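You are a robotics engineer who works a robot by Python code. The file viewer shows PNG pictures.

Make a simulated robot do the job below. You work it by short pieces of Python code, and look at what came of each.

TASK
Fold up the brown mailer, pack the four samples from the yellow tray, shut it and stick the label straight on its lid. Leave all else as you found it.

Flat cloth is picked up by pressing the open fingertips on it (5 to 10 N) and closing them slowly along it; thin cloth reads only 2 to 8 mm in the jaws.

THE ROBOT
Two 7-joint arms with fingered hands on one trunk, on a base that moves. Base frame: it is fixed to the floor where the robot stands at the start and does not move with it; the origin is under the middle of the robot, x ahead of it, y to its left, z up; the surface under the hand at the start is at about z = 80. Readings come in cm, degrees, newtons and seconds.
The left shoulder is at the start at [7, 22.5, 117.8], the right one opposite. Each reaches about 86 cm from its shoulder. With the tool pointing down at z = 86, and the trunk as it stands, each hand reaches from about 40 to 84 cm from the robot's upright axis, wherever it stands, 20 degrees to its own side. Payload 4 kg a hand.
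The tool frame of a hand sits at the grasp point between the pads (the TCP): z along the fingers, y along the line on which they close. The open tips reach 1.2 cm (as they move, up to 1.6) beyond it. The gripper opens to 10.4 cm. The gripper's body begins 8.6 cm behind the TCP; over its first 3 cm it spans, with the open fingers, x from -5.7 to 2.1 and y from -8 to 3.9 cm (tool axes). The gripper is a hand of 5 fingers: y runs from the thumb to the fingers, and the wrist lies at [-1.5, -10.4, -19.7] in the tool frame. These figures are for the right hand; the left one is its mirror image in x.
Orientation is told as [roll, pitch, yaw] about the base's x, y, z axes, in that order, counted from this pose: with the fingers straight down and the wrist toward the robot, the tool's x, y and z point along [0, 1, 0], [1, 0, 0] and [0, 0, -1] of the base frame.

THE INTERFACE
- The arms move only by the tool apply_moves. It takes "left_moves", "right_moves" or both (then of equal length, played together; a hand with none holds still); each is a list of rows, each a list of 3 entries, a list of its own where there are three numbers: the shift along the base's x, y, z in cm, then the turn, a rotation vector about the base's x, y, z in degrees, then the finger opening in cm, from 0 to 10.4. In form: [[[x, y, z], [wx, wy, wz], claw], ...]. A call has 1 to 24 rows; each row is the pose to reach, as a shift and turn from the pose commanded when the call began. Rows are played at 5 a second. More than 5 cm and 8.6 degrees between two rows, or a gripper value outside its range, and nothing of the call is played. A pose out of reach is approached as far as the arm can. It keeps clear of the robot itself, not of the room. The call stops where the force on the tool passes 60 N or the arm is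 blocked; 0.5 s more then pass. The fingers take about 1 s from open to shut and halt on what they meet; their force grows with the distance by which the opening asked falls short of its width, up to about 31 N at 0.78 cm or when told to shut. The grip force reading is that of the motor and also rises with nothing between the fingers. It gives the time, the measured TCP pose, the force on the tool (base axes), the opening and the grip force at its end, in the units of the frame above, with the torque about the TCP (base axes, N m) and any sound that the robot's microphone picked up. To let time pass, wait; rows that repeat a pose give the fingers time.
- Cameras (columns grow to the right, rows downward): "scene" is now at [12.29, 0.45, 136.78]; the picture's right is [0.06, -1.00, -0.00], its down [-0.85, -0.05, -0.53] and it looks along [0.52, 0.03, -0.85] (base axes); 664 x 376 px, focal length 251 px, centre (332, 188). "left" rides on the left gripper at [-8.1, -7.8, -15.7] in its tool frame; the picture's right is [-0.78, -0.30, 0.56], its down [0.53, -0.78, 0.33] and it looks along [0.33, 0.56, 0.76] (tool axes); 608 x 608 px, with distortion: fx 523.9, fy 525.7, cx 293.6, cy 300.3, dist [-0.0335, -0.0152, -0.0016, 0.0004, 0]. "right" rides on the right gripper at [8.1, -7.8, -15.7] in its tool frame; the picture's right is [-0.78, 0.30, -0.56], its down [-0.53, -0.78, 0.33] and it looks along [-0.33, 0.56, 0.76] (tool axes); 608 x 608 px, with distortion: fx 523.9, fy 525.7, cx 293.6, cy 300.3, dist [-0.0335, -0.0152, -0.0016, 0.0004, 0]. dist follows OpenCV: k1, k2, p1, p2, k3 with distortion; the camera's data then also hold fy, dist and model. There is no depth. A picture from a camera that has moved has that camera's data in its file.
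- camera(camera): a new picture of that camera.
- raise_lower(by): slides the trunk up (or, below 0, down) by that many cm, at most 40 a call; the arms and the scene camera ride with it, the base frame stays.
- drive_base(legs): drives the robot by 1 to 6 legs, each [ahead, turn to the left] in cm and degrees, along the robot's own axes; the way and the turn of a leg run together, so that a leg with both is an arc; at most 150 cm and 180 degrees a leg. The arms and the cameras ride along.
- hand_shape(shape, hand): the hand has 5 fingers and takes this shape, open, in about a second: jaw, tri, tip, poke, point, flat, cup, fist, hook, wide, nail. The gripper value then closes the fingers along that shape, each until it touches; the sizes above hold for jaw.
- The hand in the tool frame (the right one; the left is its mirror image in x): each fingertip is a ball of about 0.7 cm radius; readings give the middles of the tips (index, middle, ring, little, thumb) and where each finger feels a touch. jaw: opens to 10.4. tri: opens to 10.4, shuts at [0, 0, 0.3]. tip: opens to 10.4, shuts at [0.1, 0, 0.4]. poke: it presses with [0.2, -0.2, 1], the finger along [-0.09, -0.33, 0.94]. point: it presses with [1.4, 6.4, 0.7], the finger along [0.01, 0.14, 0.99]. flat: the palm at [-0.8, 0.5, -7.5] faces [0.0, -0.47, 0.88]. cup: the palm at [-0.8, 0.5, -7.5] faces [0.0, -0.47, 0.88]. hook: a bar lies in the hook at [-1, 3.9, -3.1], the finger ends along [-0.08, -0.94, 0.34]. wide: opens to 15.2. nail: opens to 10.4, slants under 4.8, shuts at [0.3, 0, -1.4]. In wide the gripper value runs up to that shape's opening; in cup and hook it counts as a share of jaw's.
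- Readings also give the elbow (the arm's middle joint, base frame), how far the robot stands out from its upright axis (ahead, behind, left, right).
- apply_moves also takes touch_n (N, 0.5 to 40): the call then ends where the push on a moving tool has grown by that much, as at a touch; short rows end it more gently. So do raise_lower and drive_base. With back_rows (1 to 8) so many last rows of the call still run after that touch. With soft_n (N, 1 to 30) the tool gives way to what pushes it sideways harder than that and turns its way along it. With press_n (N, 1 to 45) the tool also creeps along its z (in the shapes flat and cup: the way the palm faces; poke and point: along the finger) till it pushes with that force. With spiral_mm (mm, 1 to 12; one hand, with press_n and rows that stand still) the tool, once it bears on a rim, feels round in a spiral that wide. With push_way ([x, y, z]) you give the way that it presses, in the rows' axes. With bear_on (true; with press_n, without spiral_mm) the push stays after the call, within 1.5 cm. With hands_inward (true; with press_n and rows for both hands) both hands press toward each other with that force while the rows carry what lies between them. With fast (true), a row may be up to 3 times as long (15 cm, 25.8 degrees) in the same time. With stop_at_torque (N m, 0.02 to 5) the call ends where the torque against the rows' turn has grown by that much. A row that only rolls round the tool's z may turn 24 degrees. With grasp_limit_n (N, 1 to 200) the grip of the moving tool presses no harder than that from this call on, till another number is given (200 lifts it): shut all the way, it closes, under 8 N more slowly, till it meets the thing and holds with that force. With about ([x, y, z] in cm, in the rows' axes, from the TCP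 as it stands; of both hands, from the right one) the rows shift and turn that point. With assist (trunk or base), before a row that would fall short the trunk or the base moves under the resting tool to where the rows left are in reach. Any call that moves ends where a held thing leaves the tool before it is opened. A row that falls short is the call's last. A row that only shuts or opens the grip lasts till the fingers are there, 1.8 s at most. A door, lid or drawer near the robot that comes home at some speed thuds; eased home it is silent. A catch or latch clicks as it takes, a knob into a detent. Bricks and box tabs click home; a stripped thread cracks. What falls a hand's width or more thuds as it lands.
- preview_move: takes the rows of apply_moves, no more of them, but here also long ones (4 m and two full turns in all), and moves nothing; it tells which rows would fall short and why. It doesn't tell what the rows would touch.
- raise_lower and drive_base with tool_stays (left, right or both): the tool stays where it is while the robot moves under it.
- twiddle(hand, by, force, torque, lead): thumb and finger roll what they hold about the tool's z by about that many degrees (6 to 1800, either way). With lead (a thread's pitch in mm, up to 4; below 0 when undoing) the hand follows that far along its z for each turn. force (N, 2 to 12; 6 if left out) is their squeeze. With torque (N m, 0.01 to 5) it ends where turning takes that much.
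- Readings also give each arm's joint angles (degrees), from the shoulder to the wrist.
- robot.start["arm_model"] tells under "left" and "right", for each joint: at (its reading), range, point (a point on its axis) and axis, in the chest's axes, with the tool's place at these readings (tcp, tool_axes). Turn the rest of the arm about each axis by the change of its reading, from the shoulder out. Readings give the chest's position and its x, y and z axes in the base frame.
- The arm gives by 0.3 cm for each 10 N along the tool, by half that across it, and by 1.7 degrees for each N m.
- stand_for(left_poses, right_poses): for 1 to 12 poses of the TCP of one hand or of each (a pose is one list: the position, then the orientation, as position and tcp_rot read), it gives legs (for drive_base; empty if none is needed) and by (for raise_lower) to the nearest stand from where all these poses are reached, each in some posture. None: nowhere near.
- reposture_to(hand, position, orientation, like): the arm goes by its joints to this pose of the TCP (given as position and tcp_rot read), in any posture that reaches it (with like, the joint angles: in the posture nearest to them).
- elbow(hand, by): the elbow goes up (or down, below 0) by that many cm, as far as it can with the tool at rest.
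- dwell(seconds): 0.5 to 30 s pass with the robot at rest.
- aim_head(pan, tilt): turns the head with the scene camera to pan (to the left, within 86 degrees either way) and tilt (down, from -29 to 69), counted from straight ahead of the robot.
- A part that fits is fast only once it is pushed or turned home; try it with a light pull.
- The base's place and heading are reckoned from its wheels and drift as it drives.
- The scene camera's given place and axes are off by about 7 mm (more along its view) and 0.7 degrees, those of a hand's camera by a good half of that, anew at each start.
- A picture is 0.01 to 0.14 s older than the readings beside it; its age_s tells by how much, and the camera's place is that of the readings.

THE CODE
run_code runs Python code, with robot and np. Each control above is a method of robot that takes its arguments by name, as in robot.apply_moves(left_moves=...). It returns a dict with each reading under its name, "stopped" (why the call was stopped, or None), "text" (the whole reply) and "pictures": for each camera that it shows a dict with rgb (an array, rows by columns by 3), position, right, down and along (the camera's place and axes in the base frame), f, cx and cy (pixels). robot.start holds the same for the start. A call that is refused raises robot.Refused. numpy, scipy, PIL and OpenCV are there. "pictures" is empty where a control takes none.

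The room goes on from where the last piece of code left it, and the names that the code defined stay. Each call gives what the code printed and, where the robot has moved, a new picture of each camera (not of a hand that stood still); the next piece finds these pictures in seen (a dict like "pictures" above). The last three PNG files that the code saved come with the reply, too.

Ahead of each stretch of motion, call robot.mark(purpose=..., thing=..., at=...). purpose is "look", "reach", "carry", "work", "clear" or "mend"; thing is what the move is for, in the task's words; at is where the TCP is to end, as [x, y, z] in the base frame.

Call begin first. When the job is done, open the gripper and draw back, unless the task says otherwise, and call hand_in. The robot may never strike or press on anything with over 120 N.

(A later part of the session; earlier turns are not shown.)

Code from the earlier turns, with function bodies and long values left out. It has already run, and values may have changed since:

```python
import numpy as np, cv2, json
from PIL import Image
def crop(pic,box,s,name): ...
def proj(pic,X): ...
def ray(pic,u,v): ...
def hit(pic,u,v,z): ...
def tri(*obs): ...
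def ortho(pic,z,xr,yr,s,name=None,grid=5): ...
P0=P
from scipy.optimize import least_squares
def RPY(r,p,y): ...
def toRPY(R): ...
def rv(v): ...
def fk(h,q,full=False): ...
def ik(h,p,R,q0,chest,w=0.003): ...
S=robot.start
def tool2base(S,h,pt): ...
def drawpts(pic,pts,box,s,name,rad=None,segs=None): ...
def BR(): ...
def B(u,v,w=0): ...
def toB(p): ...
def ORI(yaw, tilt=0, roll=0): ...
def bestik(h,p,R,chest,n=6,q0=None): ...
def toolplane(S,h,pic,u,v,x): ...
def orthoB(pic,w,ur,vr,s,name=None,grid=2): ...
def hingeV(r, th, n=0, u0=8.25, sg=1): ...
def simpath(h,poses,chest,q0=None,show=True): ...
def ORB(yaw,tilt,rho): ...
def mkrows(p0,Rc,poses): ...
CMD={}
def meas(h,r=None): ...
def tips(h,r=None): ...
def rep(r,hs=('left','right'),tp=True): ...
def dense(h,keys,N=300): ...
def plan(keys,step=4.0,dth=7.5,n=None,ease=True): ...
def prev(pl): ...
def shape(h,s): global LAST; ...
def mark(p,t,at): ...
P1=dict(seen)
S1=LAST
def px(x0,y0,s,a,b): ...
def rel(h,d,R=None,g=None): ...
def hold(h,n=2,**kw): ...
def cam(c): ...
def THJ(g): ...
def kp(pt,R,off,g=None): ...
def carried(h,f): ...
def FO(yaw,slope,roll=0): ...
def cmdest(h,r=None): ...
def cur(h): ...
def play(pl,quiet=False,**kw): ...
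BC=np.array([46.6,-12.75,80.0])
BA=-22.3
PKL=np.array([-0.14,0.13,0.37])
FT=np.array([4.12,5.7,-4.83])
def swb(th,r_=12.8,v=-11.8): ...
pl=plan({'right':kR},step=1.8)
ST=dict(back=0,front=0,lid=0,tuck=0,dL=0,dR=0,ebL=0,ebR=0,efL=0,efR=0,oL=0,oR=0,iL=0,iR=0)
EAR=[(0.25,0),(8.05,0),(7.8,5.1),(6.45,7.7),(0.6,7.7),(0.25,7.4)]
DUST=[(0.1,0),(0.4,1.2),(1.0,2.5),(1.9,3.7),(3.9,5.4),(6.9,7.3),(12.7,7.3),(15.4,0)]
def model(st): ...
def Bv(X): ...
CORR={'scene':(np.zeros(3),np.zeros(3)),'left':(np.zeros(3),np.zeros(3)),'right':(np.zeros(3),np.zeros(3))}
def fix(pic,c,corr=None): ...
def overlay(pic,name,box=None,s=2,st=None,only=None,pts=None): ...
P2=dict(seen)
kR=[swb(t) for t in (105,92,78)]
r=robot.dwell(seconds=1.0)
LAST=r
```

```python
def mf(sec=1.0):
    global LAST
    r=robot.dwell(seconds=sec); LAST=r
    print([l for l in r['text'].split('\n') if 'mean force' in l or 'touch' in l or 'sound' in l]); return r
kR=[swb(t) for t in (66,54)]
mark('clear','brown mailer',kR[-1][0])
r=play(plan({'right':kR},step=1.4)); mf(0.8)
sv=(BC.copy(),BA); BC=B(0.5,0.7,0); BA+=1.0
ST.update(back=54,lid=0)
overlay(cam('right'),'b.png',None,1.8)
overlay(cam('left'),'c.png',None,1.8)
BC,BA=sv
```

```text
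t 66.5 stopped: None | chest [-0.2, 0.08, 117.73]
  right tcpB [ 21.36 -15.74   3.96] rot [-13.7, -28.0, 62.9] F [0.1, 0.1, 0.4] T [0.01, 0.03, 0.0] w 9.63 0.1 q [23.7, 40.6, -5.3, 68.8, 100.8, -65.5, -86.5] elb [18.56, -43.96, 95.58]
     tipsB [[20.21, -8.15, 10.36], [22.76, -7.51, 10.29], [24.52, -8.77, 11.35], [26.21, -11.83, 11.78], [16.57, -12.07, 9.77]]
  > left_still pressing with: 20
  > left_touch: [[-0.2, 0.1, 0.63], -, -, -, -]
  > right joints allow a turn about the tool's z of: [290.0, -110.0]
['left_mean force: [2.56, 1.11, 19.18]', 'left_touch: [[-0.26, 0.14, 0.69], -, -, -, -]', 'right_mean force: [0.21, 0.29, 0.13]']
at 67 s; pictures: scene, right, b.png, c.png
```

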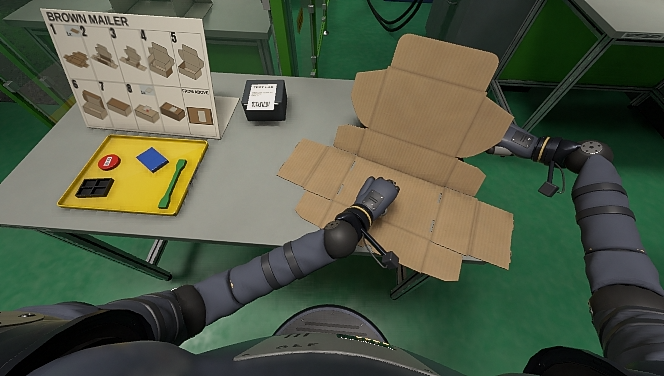

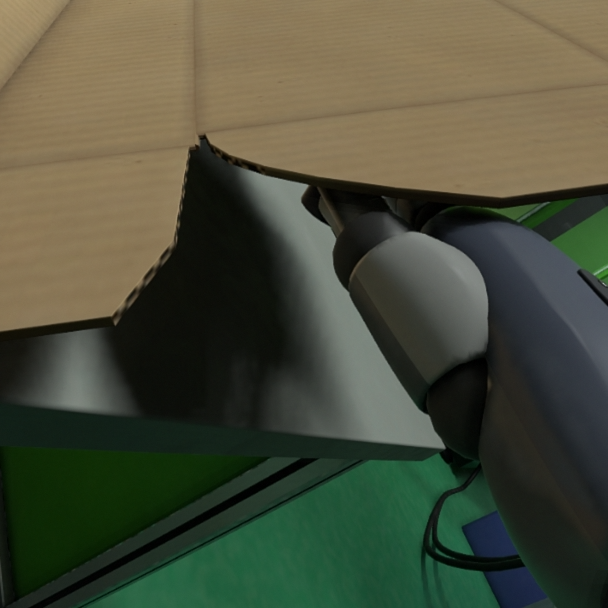

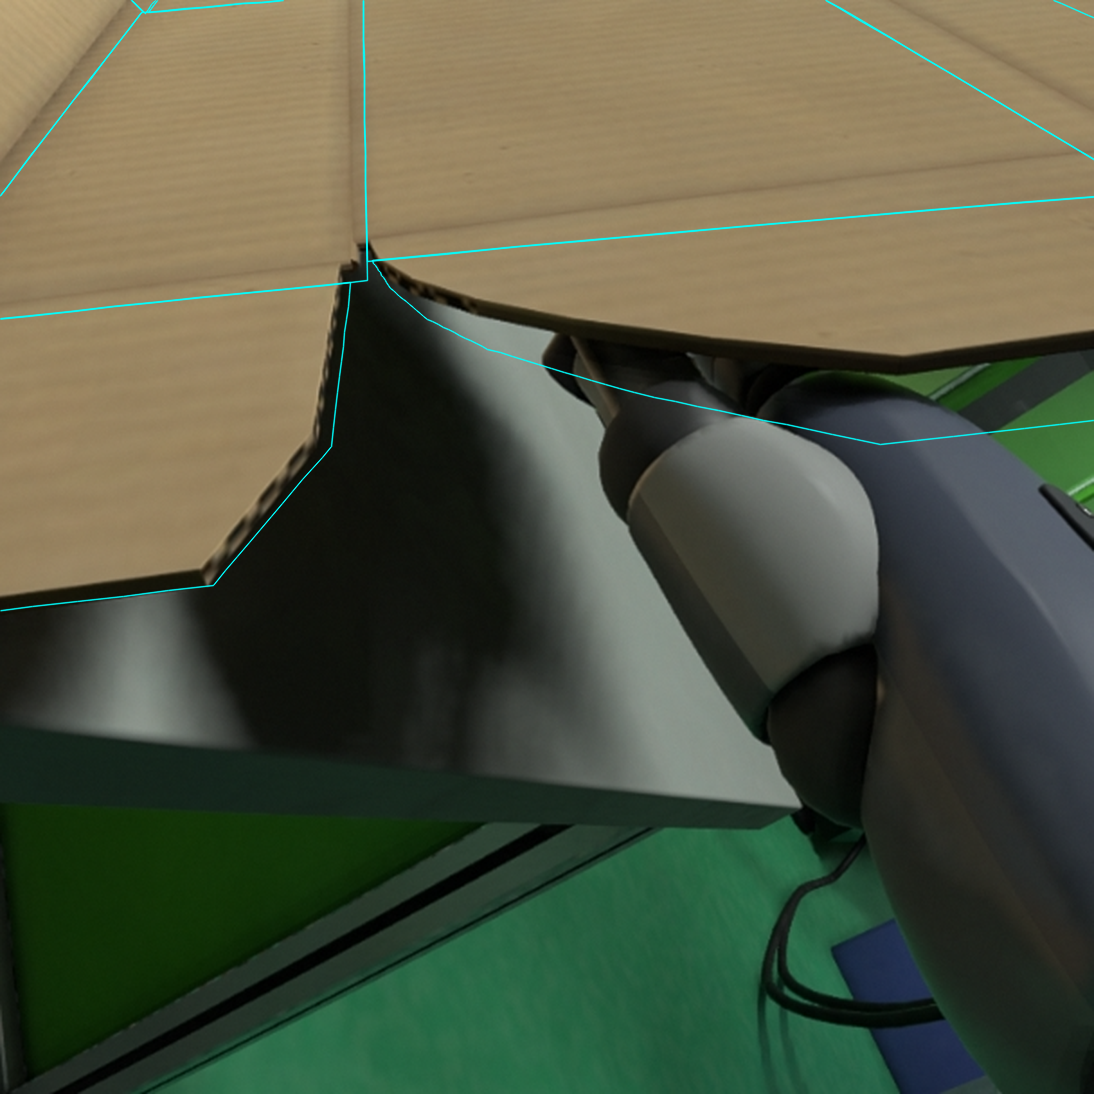

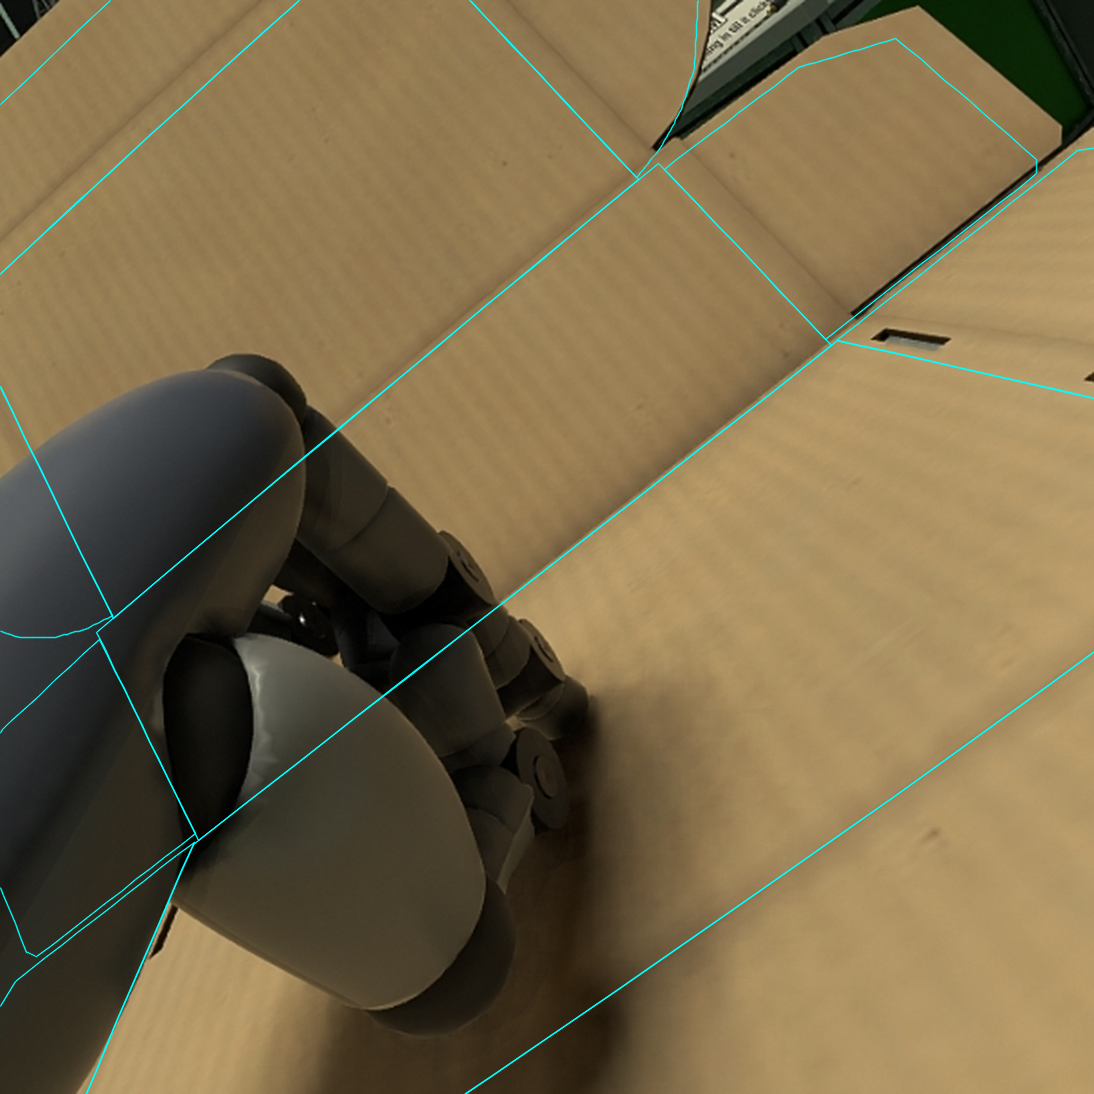

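```python
P3={c:cam(c) for c in ('scene','left','right')}; S3=LAST
import inspect
_model=model
def model(st): return {k:v+np.array([0,0,0.12]) for k,v in _model(st).items()}
Z=0.24
F=lambda u,v:np.array([u,v,Z])
A=[]
def add(cn,pic,pts,key):
    for X,uv in pts: A.append((cn,pic,X,uv,key))
add('right',P0['right'],[(F(16.65,-11.5),px(0,0,4,700,423)),(F(32.55,-11.55),px(0,0,4,927,43)),(F(29.3,-18.85),px(0,0,4,1128,297)),(F(23.5,-18.85),px(0,0,4,1070,435)),(F(14.7,-20.07),px(0,0,4,1003,715)),(F(8.45,-12.37),px(0,0,4,577,713)),(F(-8.4,-12.37),px(0,150,3.5,122,782)),(F(8.35,-21.05),px(0,150,3.5,830,315)),(F(-8.35,-21.05),px(0,150,3.5,570,980)),(F(7.7,-29.85),px(0,150,3.5,1116,515)),(F(-7.7,-29.85),px(0,150,3.5,957,1112)),(F(-14.7,-20.07),px(0,150,3.5,379,1318))],'A')
add('left',P0['left'],[(F(8.45,12.37),px(230,0,3.5,776,902)),(F(16.65,11.5),px(230,0,3.5,598,594)),(F(32.55,11.55),px(230,0,3.5,310,220)),(F(29.3,18.85),px(230,0,3.5,133,488)),(F(23.5,18.85),px(230,0,3.5,213,627)),(F(14.7,20.07),px(230,0,3.5,314,918)),(F(8.35,21.05),px(230,0,3.5,402,1186))],'A')
add('left',P1['left'],[(F(23.5,-18.85),px(330,0,5,758,528)),(F(29.3,-18.85),px(330,0,5,605,547)),(F(16.65,-11.5),px(330,0,5,563,861)),(F(8.45,-12.37),px(330,0,5,935,868))],'A')
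add('right',P1['right'],[(F(16.65,-11.5),px(90,330,4.5,155,285)),(F(32.55,-11.55),px(90,330,4.5,1013,148)),(F(16.05,-17.47),px(90,330,4.5,413,895)),(F(29.3,18.85),px(0,0,3.6,303,280)),(F(23.5,18.85),px(0,0,3.6,70,182))],'A')
sc=lambda a,b:px(220,60,5,a,b)
add('scene',P0['scene'],[(F(7.7,29.85),sc(136,495)),(F(-7.7,29.85),sc(81,733)),(F(7.7,-29.85),sc(1190,512)),(F(-14.7,20.07),sc(252,865)),(F(-14.7,-20.07),sc(1104,877)),(F(-8.4,-12.4),sc(935,755)),(F(-8.4,12.4),sc(425,747)),(F(8.4,12.4),sc(443,489)),(F(16.65,11.5),sc(463,382)),(F(16.65,-11.5),sc(850,387)),(F(32.55,-11.55),sc(824,215)),(F(32.55,11.55),sc(474,212)),(F(29.3,-18.85),sc(941,246))],'A')
q=lambda a,b:px(0,0,1.8,a,b)
add('right',P3['right'],[(('dR',0),q(366,242)),(('ebR',2),q(312,442)),(('ebR',3),q(202,569)),(('dR',5),q(903,355))],'C')
add('left',P3['left'],[(('dR',0),q(653,146)),(('ebR',3),q(918,6)),(('ebR',4),q(1062,126)),(('ebR',0),q(851,313)),(('ebR',2),q(822,37)),(F(6.05,-11.8),q(872,339)),(F(2.7,-12.25),q(951,339))],'C')
TIP=[('right',P0['right'],tool2base(S,'right',S['right_fingertips'][4]),(180+315/7-.5,470+648/7-.5)),('left',P0['left'],tool2base(S,'left',S['left_fingertips'][4]),(270+712/7-.5,470+790/7-.5)),
('right',P0['right'],tool2base(S,'right',S['right_fingertips'][1]),(280+378/6-.5,190+607/6-.5)),('left',P0['left'],tool2base(S,'left',S['left_fingertips'][1]),(140+637/6-.5,190+628/6-.5)),
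('left',P1['left'],tool2base(S1,'right',S1['right_fingertips'][4]),px(330,0,5,742,207))]
def resid(x,show=False):
    co={c:(x[6*i:6*i+3],x[6*i+3:6*i+6]) for i,c in enumerate(('scene','left','right'))}
    pose={'A':x[18:21],'C':x[21:24]}; st=dict(ST); st.update(back=x[24],lid=x[25],dR=x[26],ebR=x[27]); M=model(st); out=[]
    for cn,pic,X,uv,key in A:
        X=M[X[0]][X[1]] if isinstance(X,tuple) else X; X=X*np.array([x[28],x[29],1]); pc=pose[key]
        Xb=np.array([pc[0],pc[1],80])+rv([0,0,pc[2]])@X; d=(Xb-pic['position'])@pic['along']
        e=(proj(fix(pic,cn,co[cn]),Xb)[0]-uv); out+=list(e/np.hypot(0.6,0.08*pic['f']/d))
        if show: print(cn,key,X.round(1),(e*d/pic['f']).round(2))
    for cn,pic,Xb,uv in TIP:
        e=proj(fix(pic,cn,co[cn]),Xb)[0]-uv; out+=list(e/3)
        if show: print('tip',e.round(1))
    for i,(a,b) in enumerate([(0.7,0.7),(0.4,0.4),(0.4,0.4)]): out+=list(x[6*i:6*i+3]/a)+list(x[6*i+3:6*i+6]/b)
    out+=[(x[28]-1)/0.015,(x[29]-1)/0.015]
    return np.array(out)
x0=np.r_[np.zeros(18),49.9,-3.3,3.8,47.2,-12.3,-21.3,57,0,8,0,1,1]
s=least_squares(resid,x0,loss='soft_l1'); print(s.x.round(2),s.x[28:],s.cost); e=resid(s.x); print(np.abs(e).max(),np.sqrt((e**2).mean()))
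for i,c in enumerate(('scene','left','right')): CORR[c]=(s.x[6*i:6*i+3],s.x[6*i+3:6*i+6])
BC=np.array([s.x[21],s.x[22],80.]); BA=s.x[23]; ST.update(back=s.x[24],lid=s.x[25],dR=s.x[26],ebR=s.x[27])
overlay(fix(P3['scene'],'scene'),'a.png',(260,20,540,300),4)
```

```text
[ 9.000e-02  1.000e-02  2.000e-02  2.100e-01  1.500e-01 -7.200e-01
 -2.600e-01  2.600e-01  5.500e-01  2.200e-01  6.000e-02  1.600e-01
  4.000e-02 -5.000e-02 -3.800e-01 -4.000e-01 -4.000e-02  2.000e-02
  4.972e+01 -3.120e+00  3.700e+00  4.704e+01 -1.249e+01 -2.114e+01
  5.583e+01  1.757e+01 -1.005e+01 -2.100e-01  1.000e+00  1.010e+00] [0.99530312 1.01063724] 40.36234829352452
3.728750593628888 0.9620094035328786
at 67 s; pictures: a.png
```

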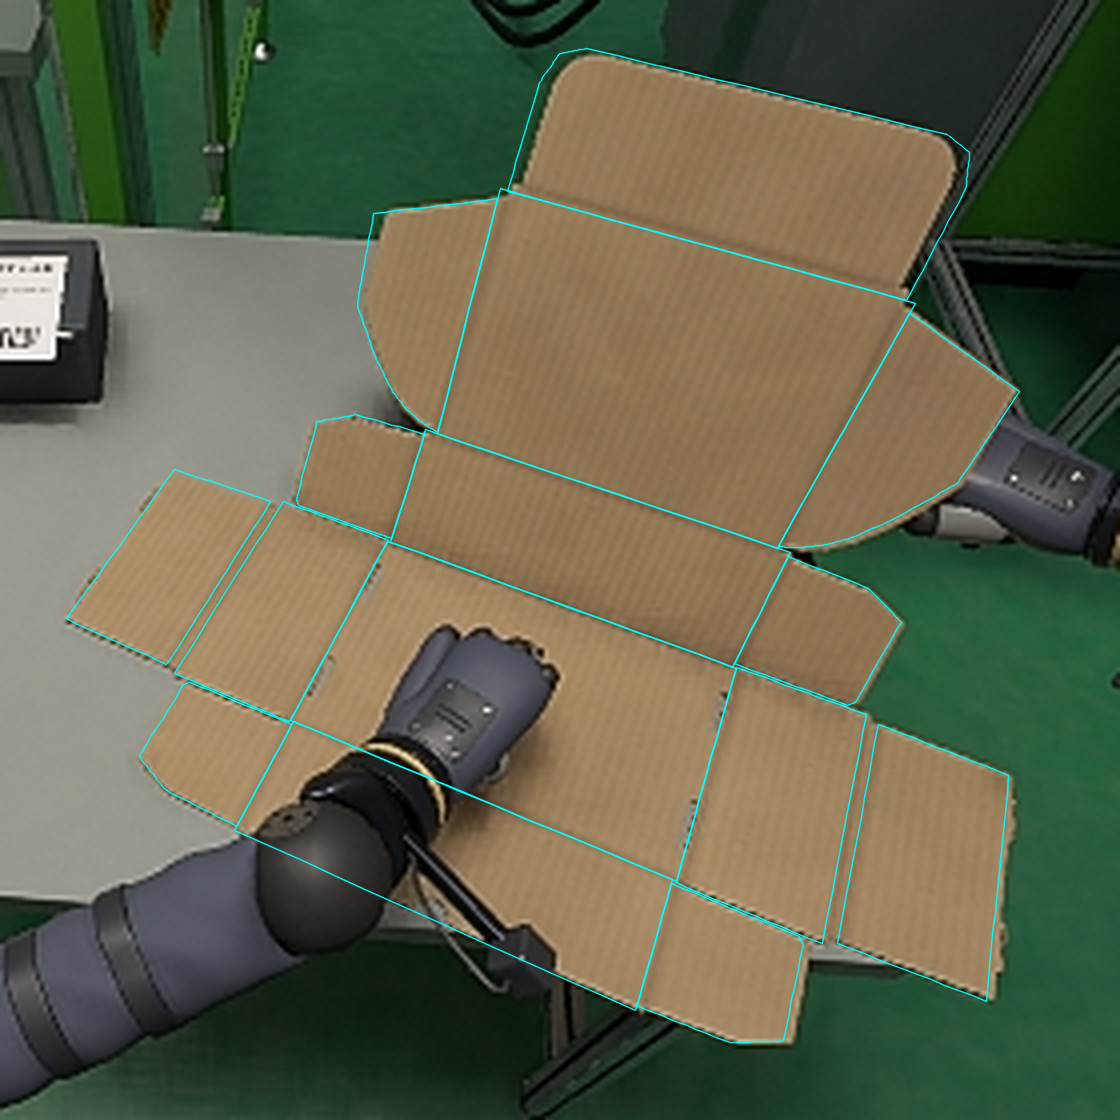

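```python
def fitst(obs,free,pose=False,prior=None):
    global BC,BA
    def f(x):
        st=dict(ST); st.update(dict(zip(free,x))); M=model(st); out=[]
        c,a=(np.array([x[-3],x[-2],80]),x[-1]) if pose else (BC,BA)
        for cn,pic,X,uv in obs:
            X=M[X[0]][X[1]] if isinstance(X,tuple) else np.array(X); Xb=c+rv([0,0,a])@(X*[0.997,1.008,1]); d=(Xb-pic['position'])@pic['along']
            out+=list((proj(fix(pic,cn),Xb)[0]-uv)/np.hypot(0.6,0.1*pic['f']/d))
        out+=[(x[i]-ST[k])/40 for i,k in enumerate(free)]
        return np.array(out)
    x0=[ST[k] for k in free]+([BC[0],BC[1],BA] if pose else [])
    s=least_squares(f,x0,loss='soft_l1'); ST.update(dict(zip(free,s.x.round(1))))
    if pose: BC=np.array([s.x[-3],s.x[-2],80.]); BA=s.x[-1]
    print({k:ST[k] for k in free},BC.round(2),round(BA,2),'res',np.abs(s.fun).max().round(1),np.sqrt((s.fun**2).mean()).round(2))
sc=lambda a,b:px(260,20,4,a,b)
o=[('scene',P3['scene'],X,sc(*uv)) for X,uv in [(('lid',1),(511,187)),(('lid',2),(908,289)),(('dR',6),(1018,390)),(('dR',5),(962,484)),(('dL',6),(386,214)),(('dL',5),(358,305)),(('ebR',3),(902,623)),(('ebL',3),(316,422))]]
o+=[('right',P3['right'],X,q(*uv)) for X,uv in [(('dR',0),(366,242)),(('ebR',2),(312,442)),(('ebR',3),(202,569)),(('dR',5),(903,355))]]
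fitst(o,['back','lid','dR','dL','ebR'])
overlay(fix(P3['left'],'left'),'c.png',None,1.5)
```

```text
{'back': np.float64(55.9), 'lid': np.float64(3.0), 'dR': np.float64(4.3), 'dL': np.float64(28.5), 'ebR': np.float64(0.6)} [ 47.04 -12.49  80.  ] -21.14 res 1.9 0.75
at 67 s; pictures: c.png
```

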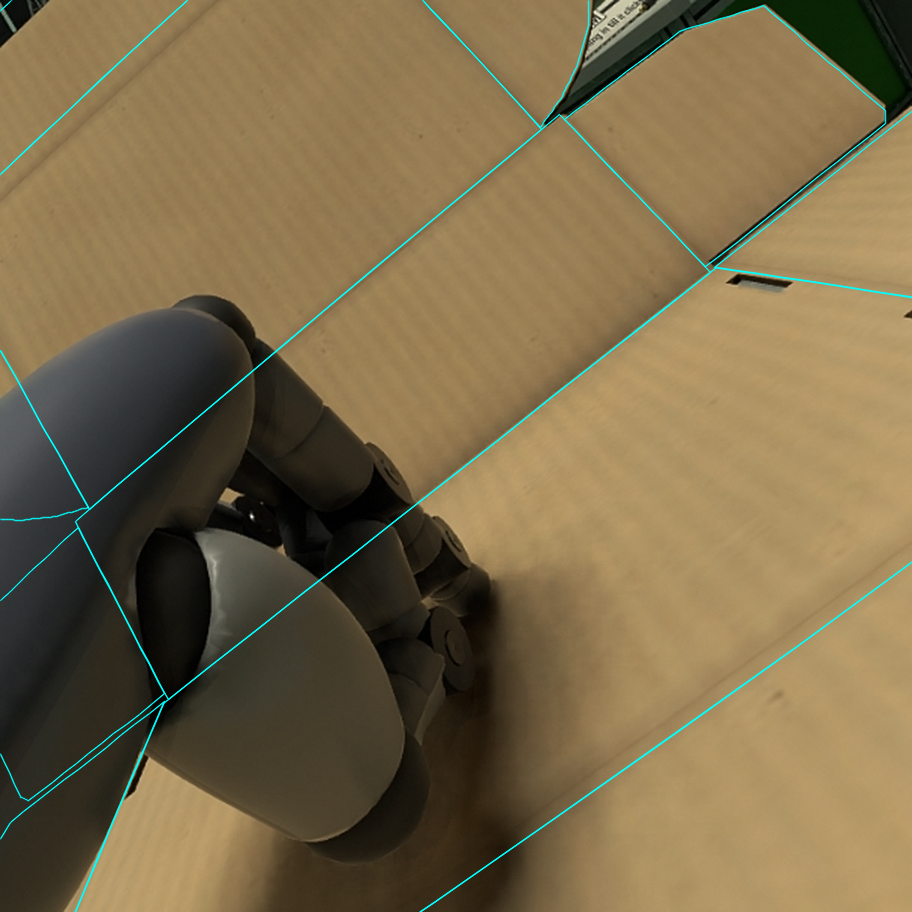

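```python
ST['dL']=0
def swb2(th,n=0.95,r_=6.8,v=-10.3):
    yaw=np.interp(th,[56,90,145],[84,88,88]); sl=np.interp(th,[56,90,145],[3,6,13])
    u,w=hingeV(r_,th,n); return kp(B(u,v,w),FO(yaw,sl,-10),FT)
CMD.pop('left',None)
RL=ORI(-10,9)
kL=[rel('left',[0,0,1.4]),kp(B(-3.2,0,1.7),ORI(-11,18),PKL),kp(B(-4.0,0,1.05),RL,PKL)]
kR=[swb2(56,1.8,9.5,-11),swb2(56,1.3)]
pl=plan({'left':kL,'right':kR},step=2.0); prev(pl)
prev(plan({'right':kR+[swb2(t) for t in (70,90,110,130,143)]}))
mark('reach','brown mailer',kL[-1][0])
r=play(pl,quiet=True)
mark('work','brown mailer',cur('left')[0])
r=hold('left',4,press_n=20,bear_on=True,push_way=[0,0,-1],quiet=True); rep(r)
```

```text
6 rows; every row is in reach
6 rows; every row is in reach
t 70.3 stopped: None | chest [-0.28, 0.16, 117.78]
  left tcpB [-4.35  0.17  1.33] rot [-0.3, -8.8, -31.1] F [-3.2, 4.6, 21.3] T [-0.13, -0.02, -0.05] w 0.0 0.0 q [23.9, 5.9, -60.3, 109.1, -0.5, -76.5, 35.1] elb [21.16, 23.87, 88.04]
     tipsB [[-4.33, -0.09, 1.1], [-5.36, 1.22, 5.92], [-5.45, 2.91, 6.72], [-5.39, 4.06, 7.25], [-5.37, -0.26, 5.27]]
  right tcpB [ 18.05 -14.13  -0.97] rot [-11.2, -25.0, 67.7] F [-0.3, -0.6, -0.7] T [0.0, 0.01, 0.0] w 9.63 0.1 q [23.8, 37.5, -9.1, 65.5, 98.9, -67.9, -90.6] elb [19.64, -42.19, 94.18]
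     tipsB [[16.53, -6.33, 5.09], [19.0, -5.49, 4.89], [20.9, -6.54, 5.93], [22.86, -9.43, 6.43], [13.27, -10.49, 4.91]]
  > left_mean force: [-1.27, 3.33, 18.69]
  > left_still pressing with: 20
  > left_touch: [[-0.45, 0.41, 1.02], -, -, -, -]
  > right_mean force: [0.44, -0.07, -0.07]
  > left joints allow a turn about the tool's z of: [220.0, -30.0]
at 70 s; pictures: scene, right, left
```

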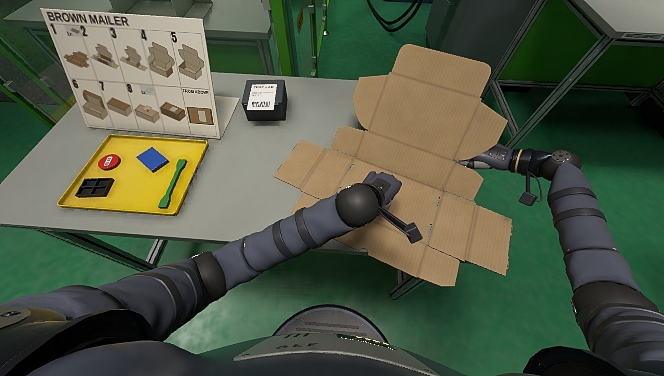

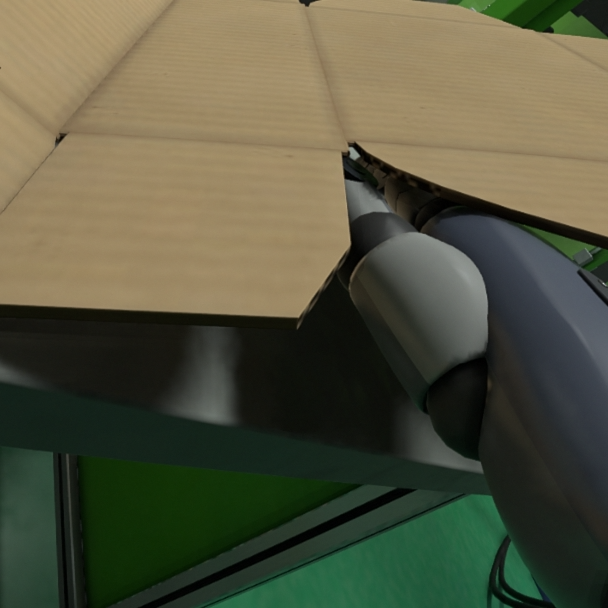

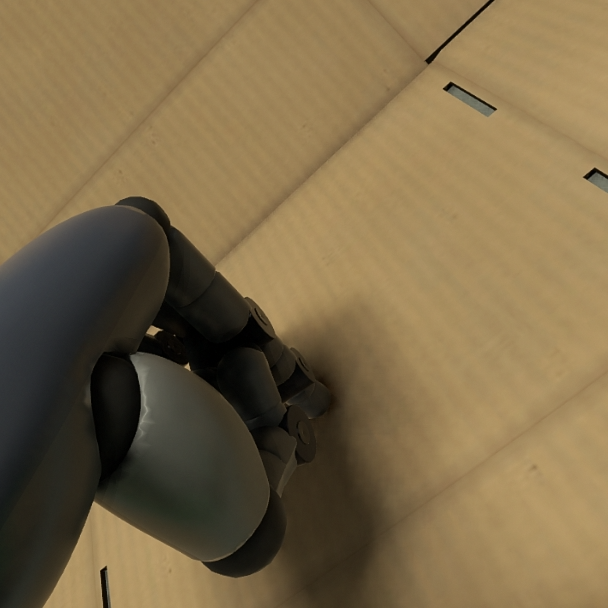

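```python
o=[('right',seen['right'],X,uv) for X,uv in [(('dR',0),(352,143)),(('ebR',2),(348,243)),(('ebR',3),(297,317)),(('ebR',0),(63,134)),(('dL',0),(306,3))]]
o+=[('left',seen['left'],X,uv) for X,uv in [(('ebR',0),(426,60)),(F(6.05,-11.8),(443,89)),(F(2.7,-12.25),(496,109))]]
o+=[('scene',seen['scene'],X,uv) for X,uv in [(('iL',1),(294,142)),(('iL',2),(274,176)),(('iR',1),(512,217)),(('iR',2),(505,274)),(('dR',6),(505,119))]]
fitst(o,['back','lid'],True)
overlay(fix(seen['scene'],'scene'),'a.png',(260,20,540,300),3.5)
overlay(fix(seen['right'],'right'),'b.png',None,1.5)
```

```text
{'back': np.float64(44.6), 'lid': np.float64(-3.7)} [ 45.87 -11.85  80.  ] -21.11 res 8.5 2.04
at 70 s; pictures: a.png, b.png
```

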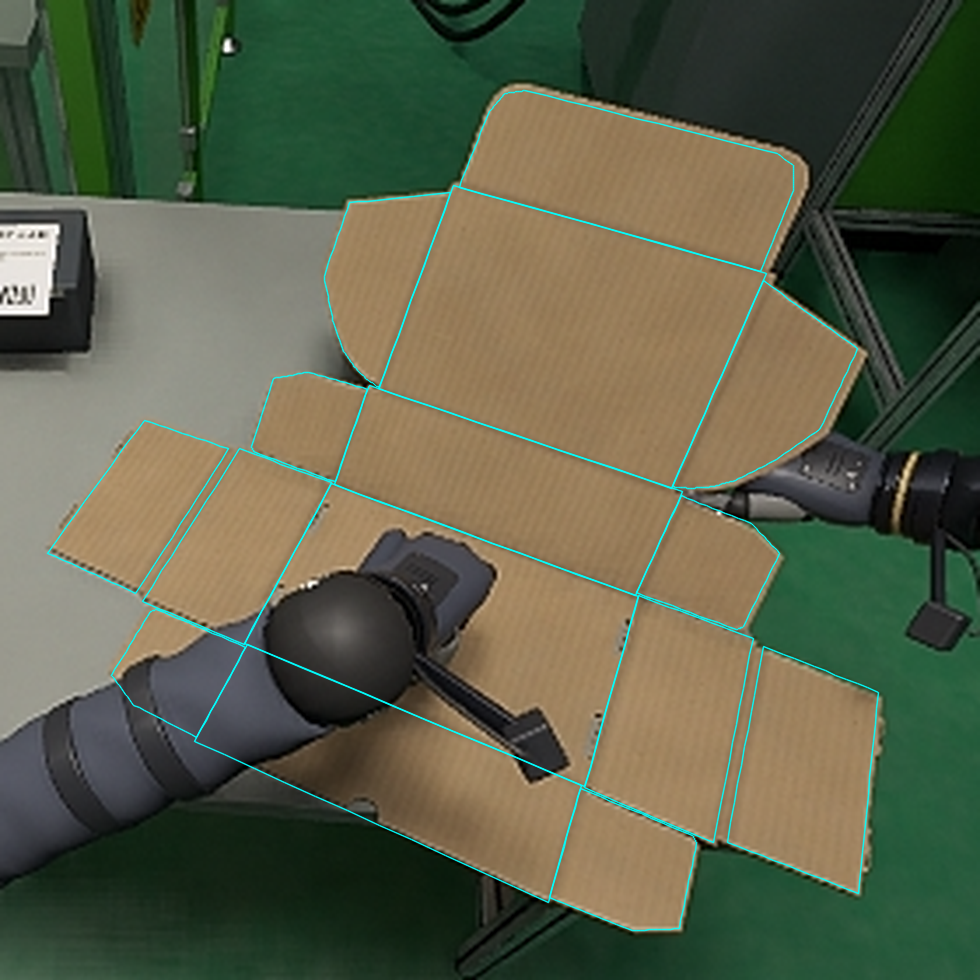

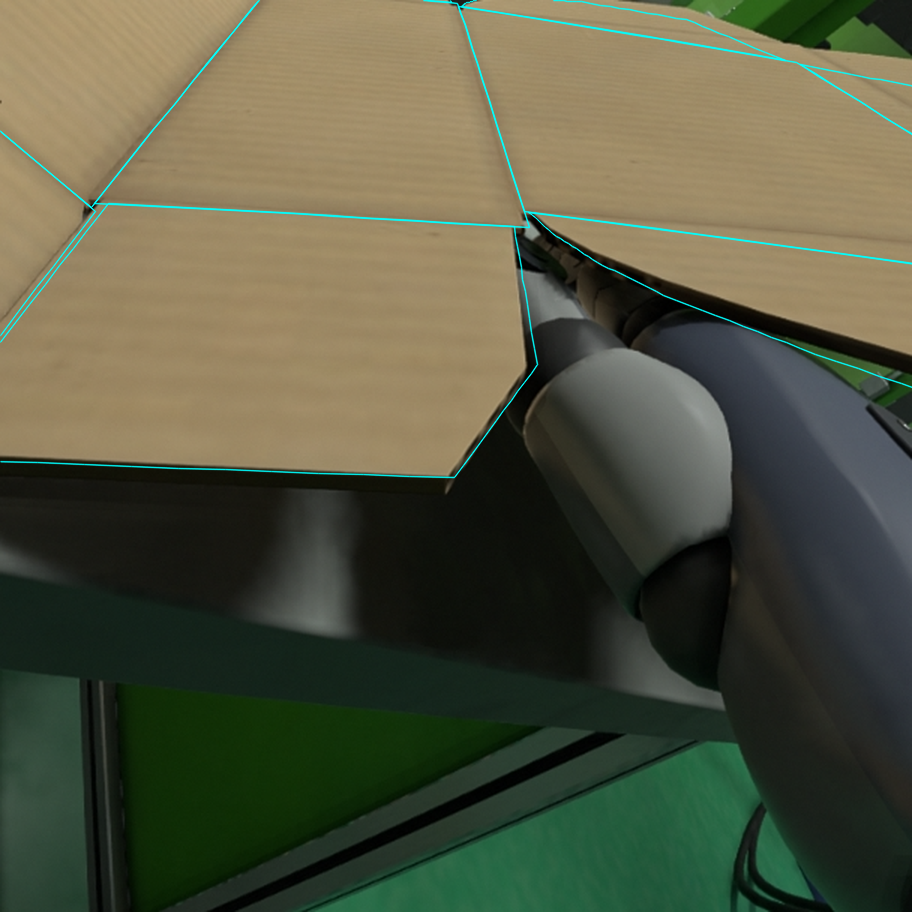

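```python
a=cam('scene'); mf(2.5); b=cam('scene')
crop(a,(330,30,530,200),4,'a.png'); crop(b,(330,30,530,200),4,'b.png'); rep(LAST,('right',))
```

```text
['left_mean force: [-3.13, 5.12, 20.95]', 'left_touch: [[-0.48, 0.5, 1.06], -, -, -, -]', 'right_mean force: [0.43, 0.01, -0.36]']
t 72.8 stopped: None | chest [-0.28, 0.16, 117.77]
  right tcpB [ 19.37 -14.34  -0.94] rot [-11.2, -25.0, 67.7] F [-0.1, 0.8, -0.1] T [-0.01, -0.02, -0.02] w 9.63 0.1 q [23.8, 37.5, -9.1, 65.5, 98.9, -67.9, -90.6] elb [19.13, -42.53, 94.22]
     tipsB [[17.85, -6.54, 5.12], [20.32, -5.7, 4.92], [22.22, -6.76, 5.96], [24.17, -9.65, 6.46], [14.49, -10.71, 5.03]]
  > left_mean force: [-3.13, 5.12, 20.95]
  > left_still pressing with: 20
  > left_touch: [[-0.48, 0.5, 1.06], -, -, -, -]
  > right_mean force: [0.43, 0.01, -0.36]
at 73 s; pictures: scene, a.png, b.png
```

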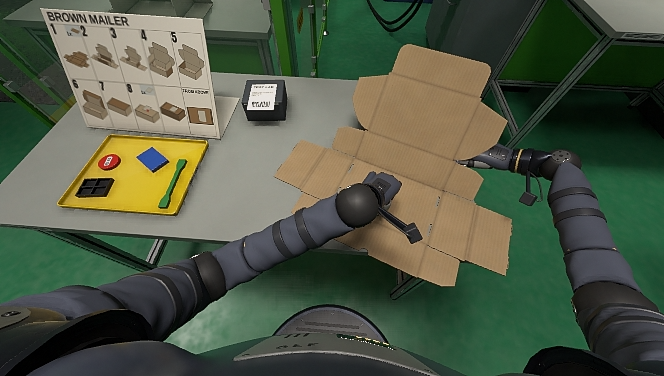

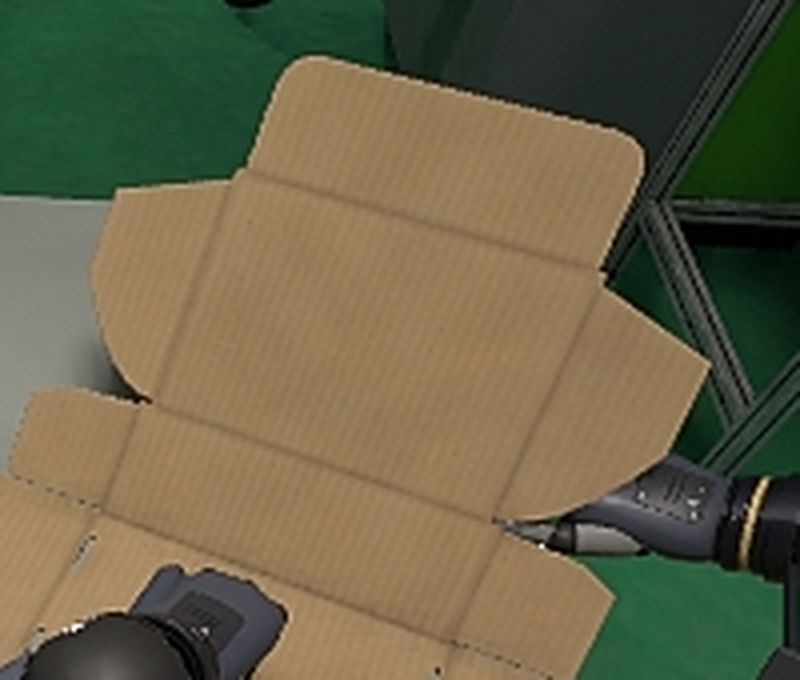

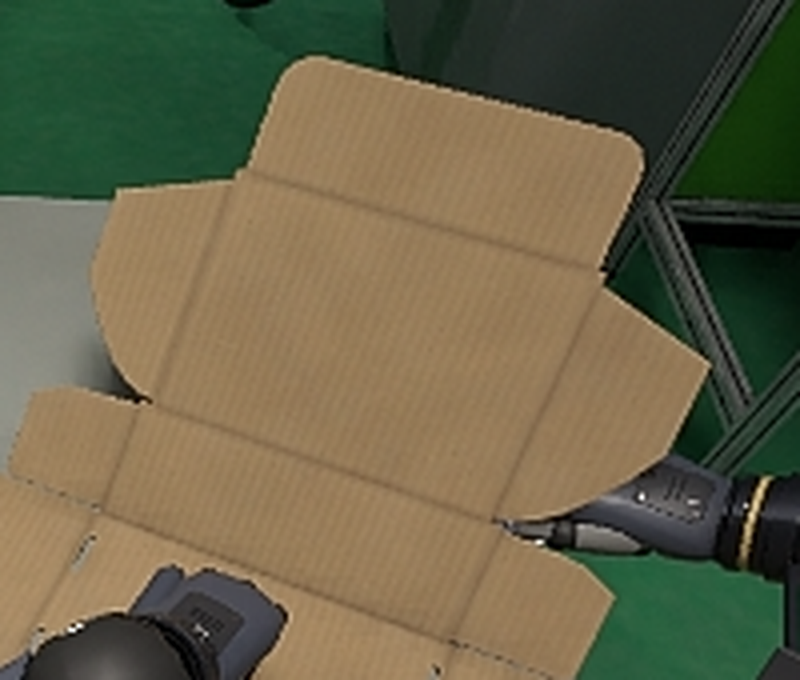

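```python
kR=[swb2(t) for t in (56,70,90,110,130,142,150)]
pl=plan({'right':kR},step=1.3); prev(pl)
mark('work','brown mailer',kR[-1][0])
r=play(pl); mf(1.5)
ST.update(back=150,lid=-50)
overlay(fix(cam('right'),'right'),'b.png',None,1.5)
```

```text
11 rows; every row is in reach
t 75.5 stopped: None | chest [-0.19, 0.09, 117.78]
  right tcpB [  8.01 -15.    -0.4 ] rot [-9.5, -15.9, 68.4] F [9.0, -5.6, 9.3] T [0.86, 0.71, -0.36] w 9.63 0.1 q [2.8, 48.3, -7.8, 97.9, 92.5, -59.0, -71.1] elb [9.88, -47.02, 95.35]
     tipsB [[6.47, -6.38, 4.41], [8.92, -5.53, 3.99], [10.87, -6.37, 5.12], [12.91, -9.11, 6.01], [4.44, -10.35, 5.49]]
  > left_still pressing with: 20
  > left_touch: [[-0.41, 0.5, 1.11], [1.17, 3.99, -8.29], -, -, -]
  > right_touch: [-, -, -, -, [3.66, 5.76, -4.43]]
  > right joints allow a turn about the tool's z of: [120.0, -150.0]
['left_mean force: [-6.54, 6.69, 20.94]', 'left_touch: [[-0.48, 0.61, 1.12], [1.19, 4.0, -8.22], -, -, -]', 'right_mean force: [12.14, -4.54, 11.34]', 'right_touch: [-, -, -, -, [4.17, 5.39, -4.29]]']
at 77 s; pictures: scene, right, b.png
```

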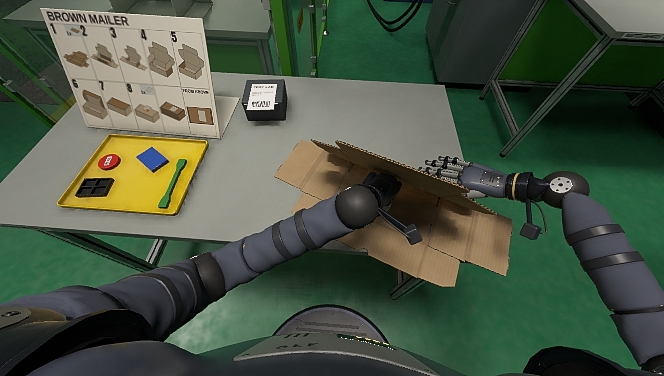

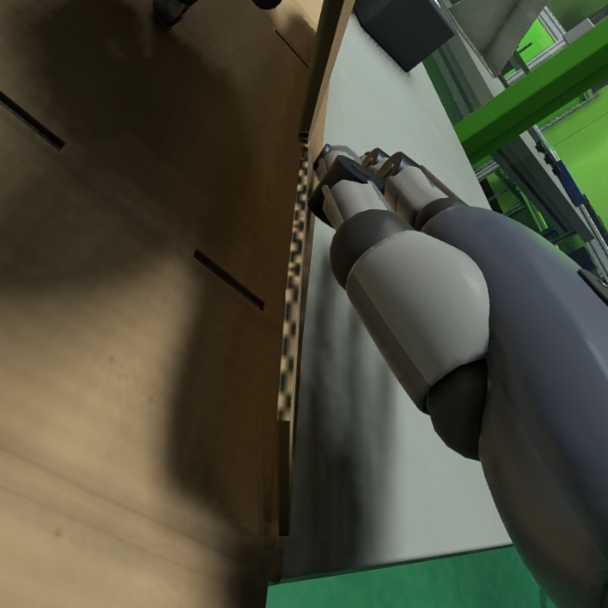

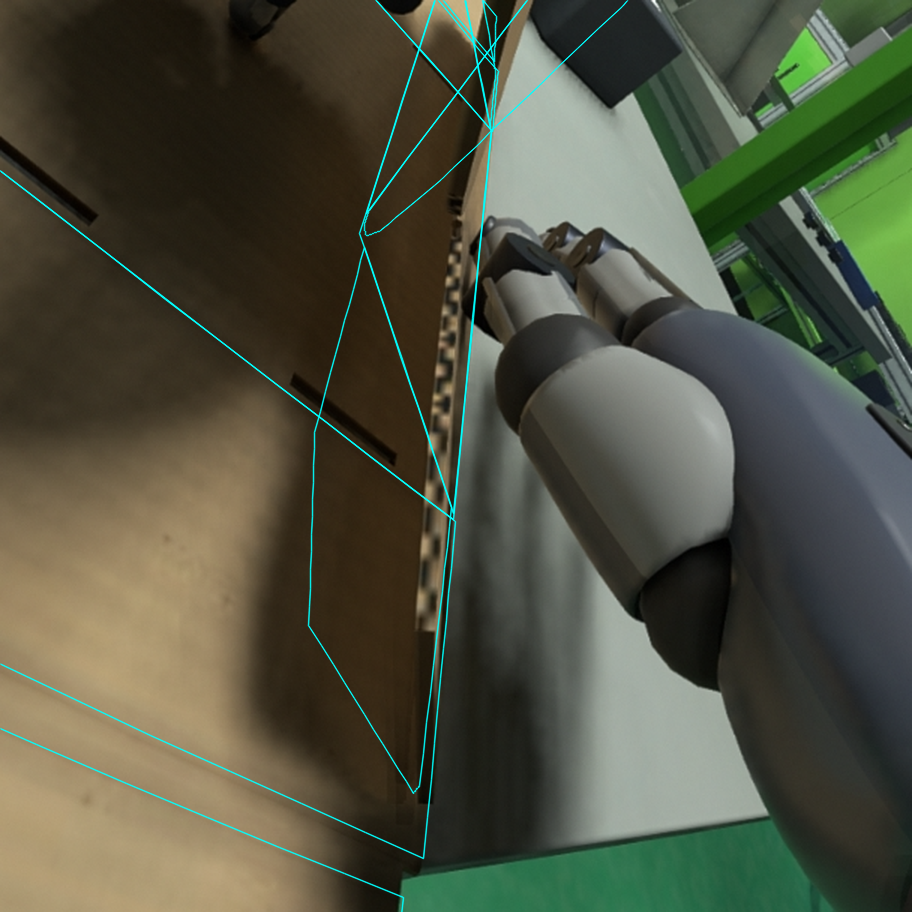

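```python
P4={c:cam(c) for c in ('scene','left','right')}
o=[('right',P4['right'],X,uv) for X,uv in [(('ebR',3),(279,420)),(('dR',0),(303,133))]]
fitst(o,['back'])
CMD['right']=swb2(150)[:2]
kR=[swb2(t,n) for t,n in ((135,.95),(115,1.0),(90,1.1),(70,1.3),(55,1.5))]
mark('clear','brown mailer',kR[-1][0])
r=play(plan({'right':kR},step=1.5)); mf(1.0)
```

```text
{'back': np.float64(137.2)} [ 45.87 -11.85  80.  ] -21.11 res 1.9 1.07
t 79.9 stopped: None | chest [-0.22, 0.11, 117.77]
  right tcpB [ 18.26 -14.07  -1.39] rot [-11.1, -24.5, 67.6] F [0.2, -0.5, -0.1] T [-0.01, -0.03, -0.01] w 9.63 0.2 q [21.6, 38.3, -9.7, 68.7, 99.1, -66.2, -89.2] elb [18.34, -42.87, 94.44]
     tipsB [[16.75, -6.22, 4.61], [19.23, -5.39, 4.39], [21.13, -6.43, 5.44], [23.08, -9.32, 5.96], [13.47, -10.33, 4.47]]
  > left_still pressing with: 20
  > left_touch: [[-0.55, 0.64, 1.09], -, -, -, -]
  > right joints allow a turn about the tool's z of: [290.0, -110.0]
['left_mean force: [-4.21, 4.32, 20.79]', 'left_touch: [[-0.51, 0.66, 1.14], -, -, -, -]', 'right_mean force: [0.13, -0.11, 0.02]']
at 81 s; pictures: scene, right
```

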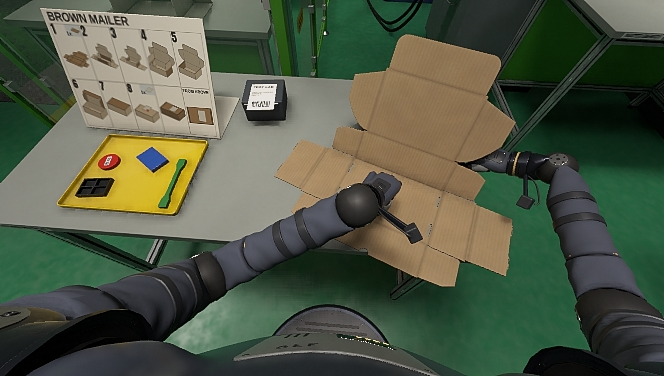

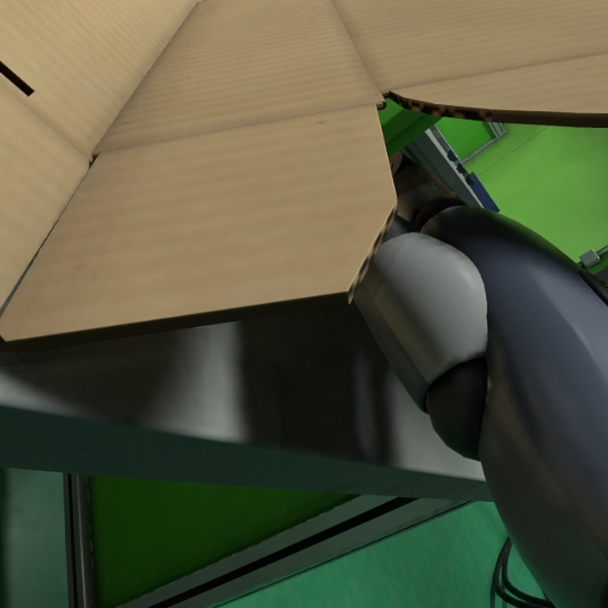

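```python
ST.update(back=55,lid=0)
o=[('right',seen['right'],X,uv) for X,uv in [(('dR',0),(386,94)),(('ebR',2),(396,201)),(('ebR',3),(349,291)),(('ebR',0),(96,155))]]
o+=[('scene',seen['scene'],X,uv) for X,uv in [(('iL',1),(297,141)),(('iL',2),(274,176)),(('iR',1),(512,218)),(('iR',2),(505,274)),(('dR',6),(515,121)),(('dL',6),(355,74))]]
fitst(o,['back','lid'],True)
overlay(fix(seen['scene'],'scene'),'a.png',(260,20,540,300),3.5)
overlay(fix(seen['right'],'right'),'b.png',None,1.5)
print(mf(0.5)['text'][-300:])
```

```text
{'back': np.float64(58.4), 'lid': np.float64(0.6)} [ 45.77 -11.96  80.  ] -21.51 res 5.3 1.61
['left_mean force: [-4.09, 5.26, 20.8]', 'left_touch: [[-0.5, 0.6, 1.1], -, -, -, -]', 'right_mean force: [-0.1, 0.03, -0.28]']

right_elbow: [18.47, -42.45, 94.37]
trunk travel left (down, up): [-67.3, 26.7]
robot x, y, heading: [0.06, -0.22, -0.1]
stands out: [65.0, 27.0, 31.4, 53.3]
chest position: [-0.22, 0.11, 117.77]
chest axes: [[1.0, 0.0, 0.0023], [0.0, 1.0, -0.001], [-0.0023, 0.001, 1.0]]
head pan, tilt: [3.6, 58.3]
at 81 s; pictures: scene, a.png, b.png
```

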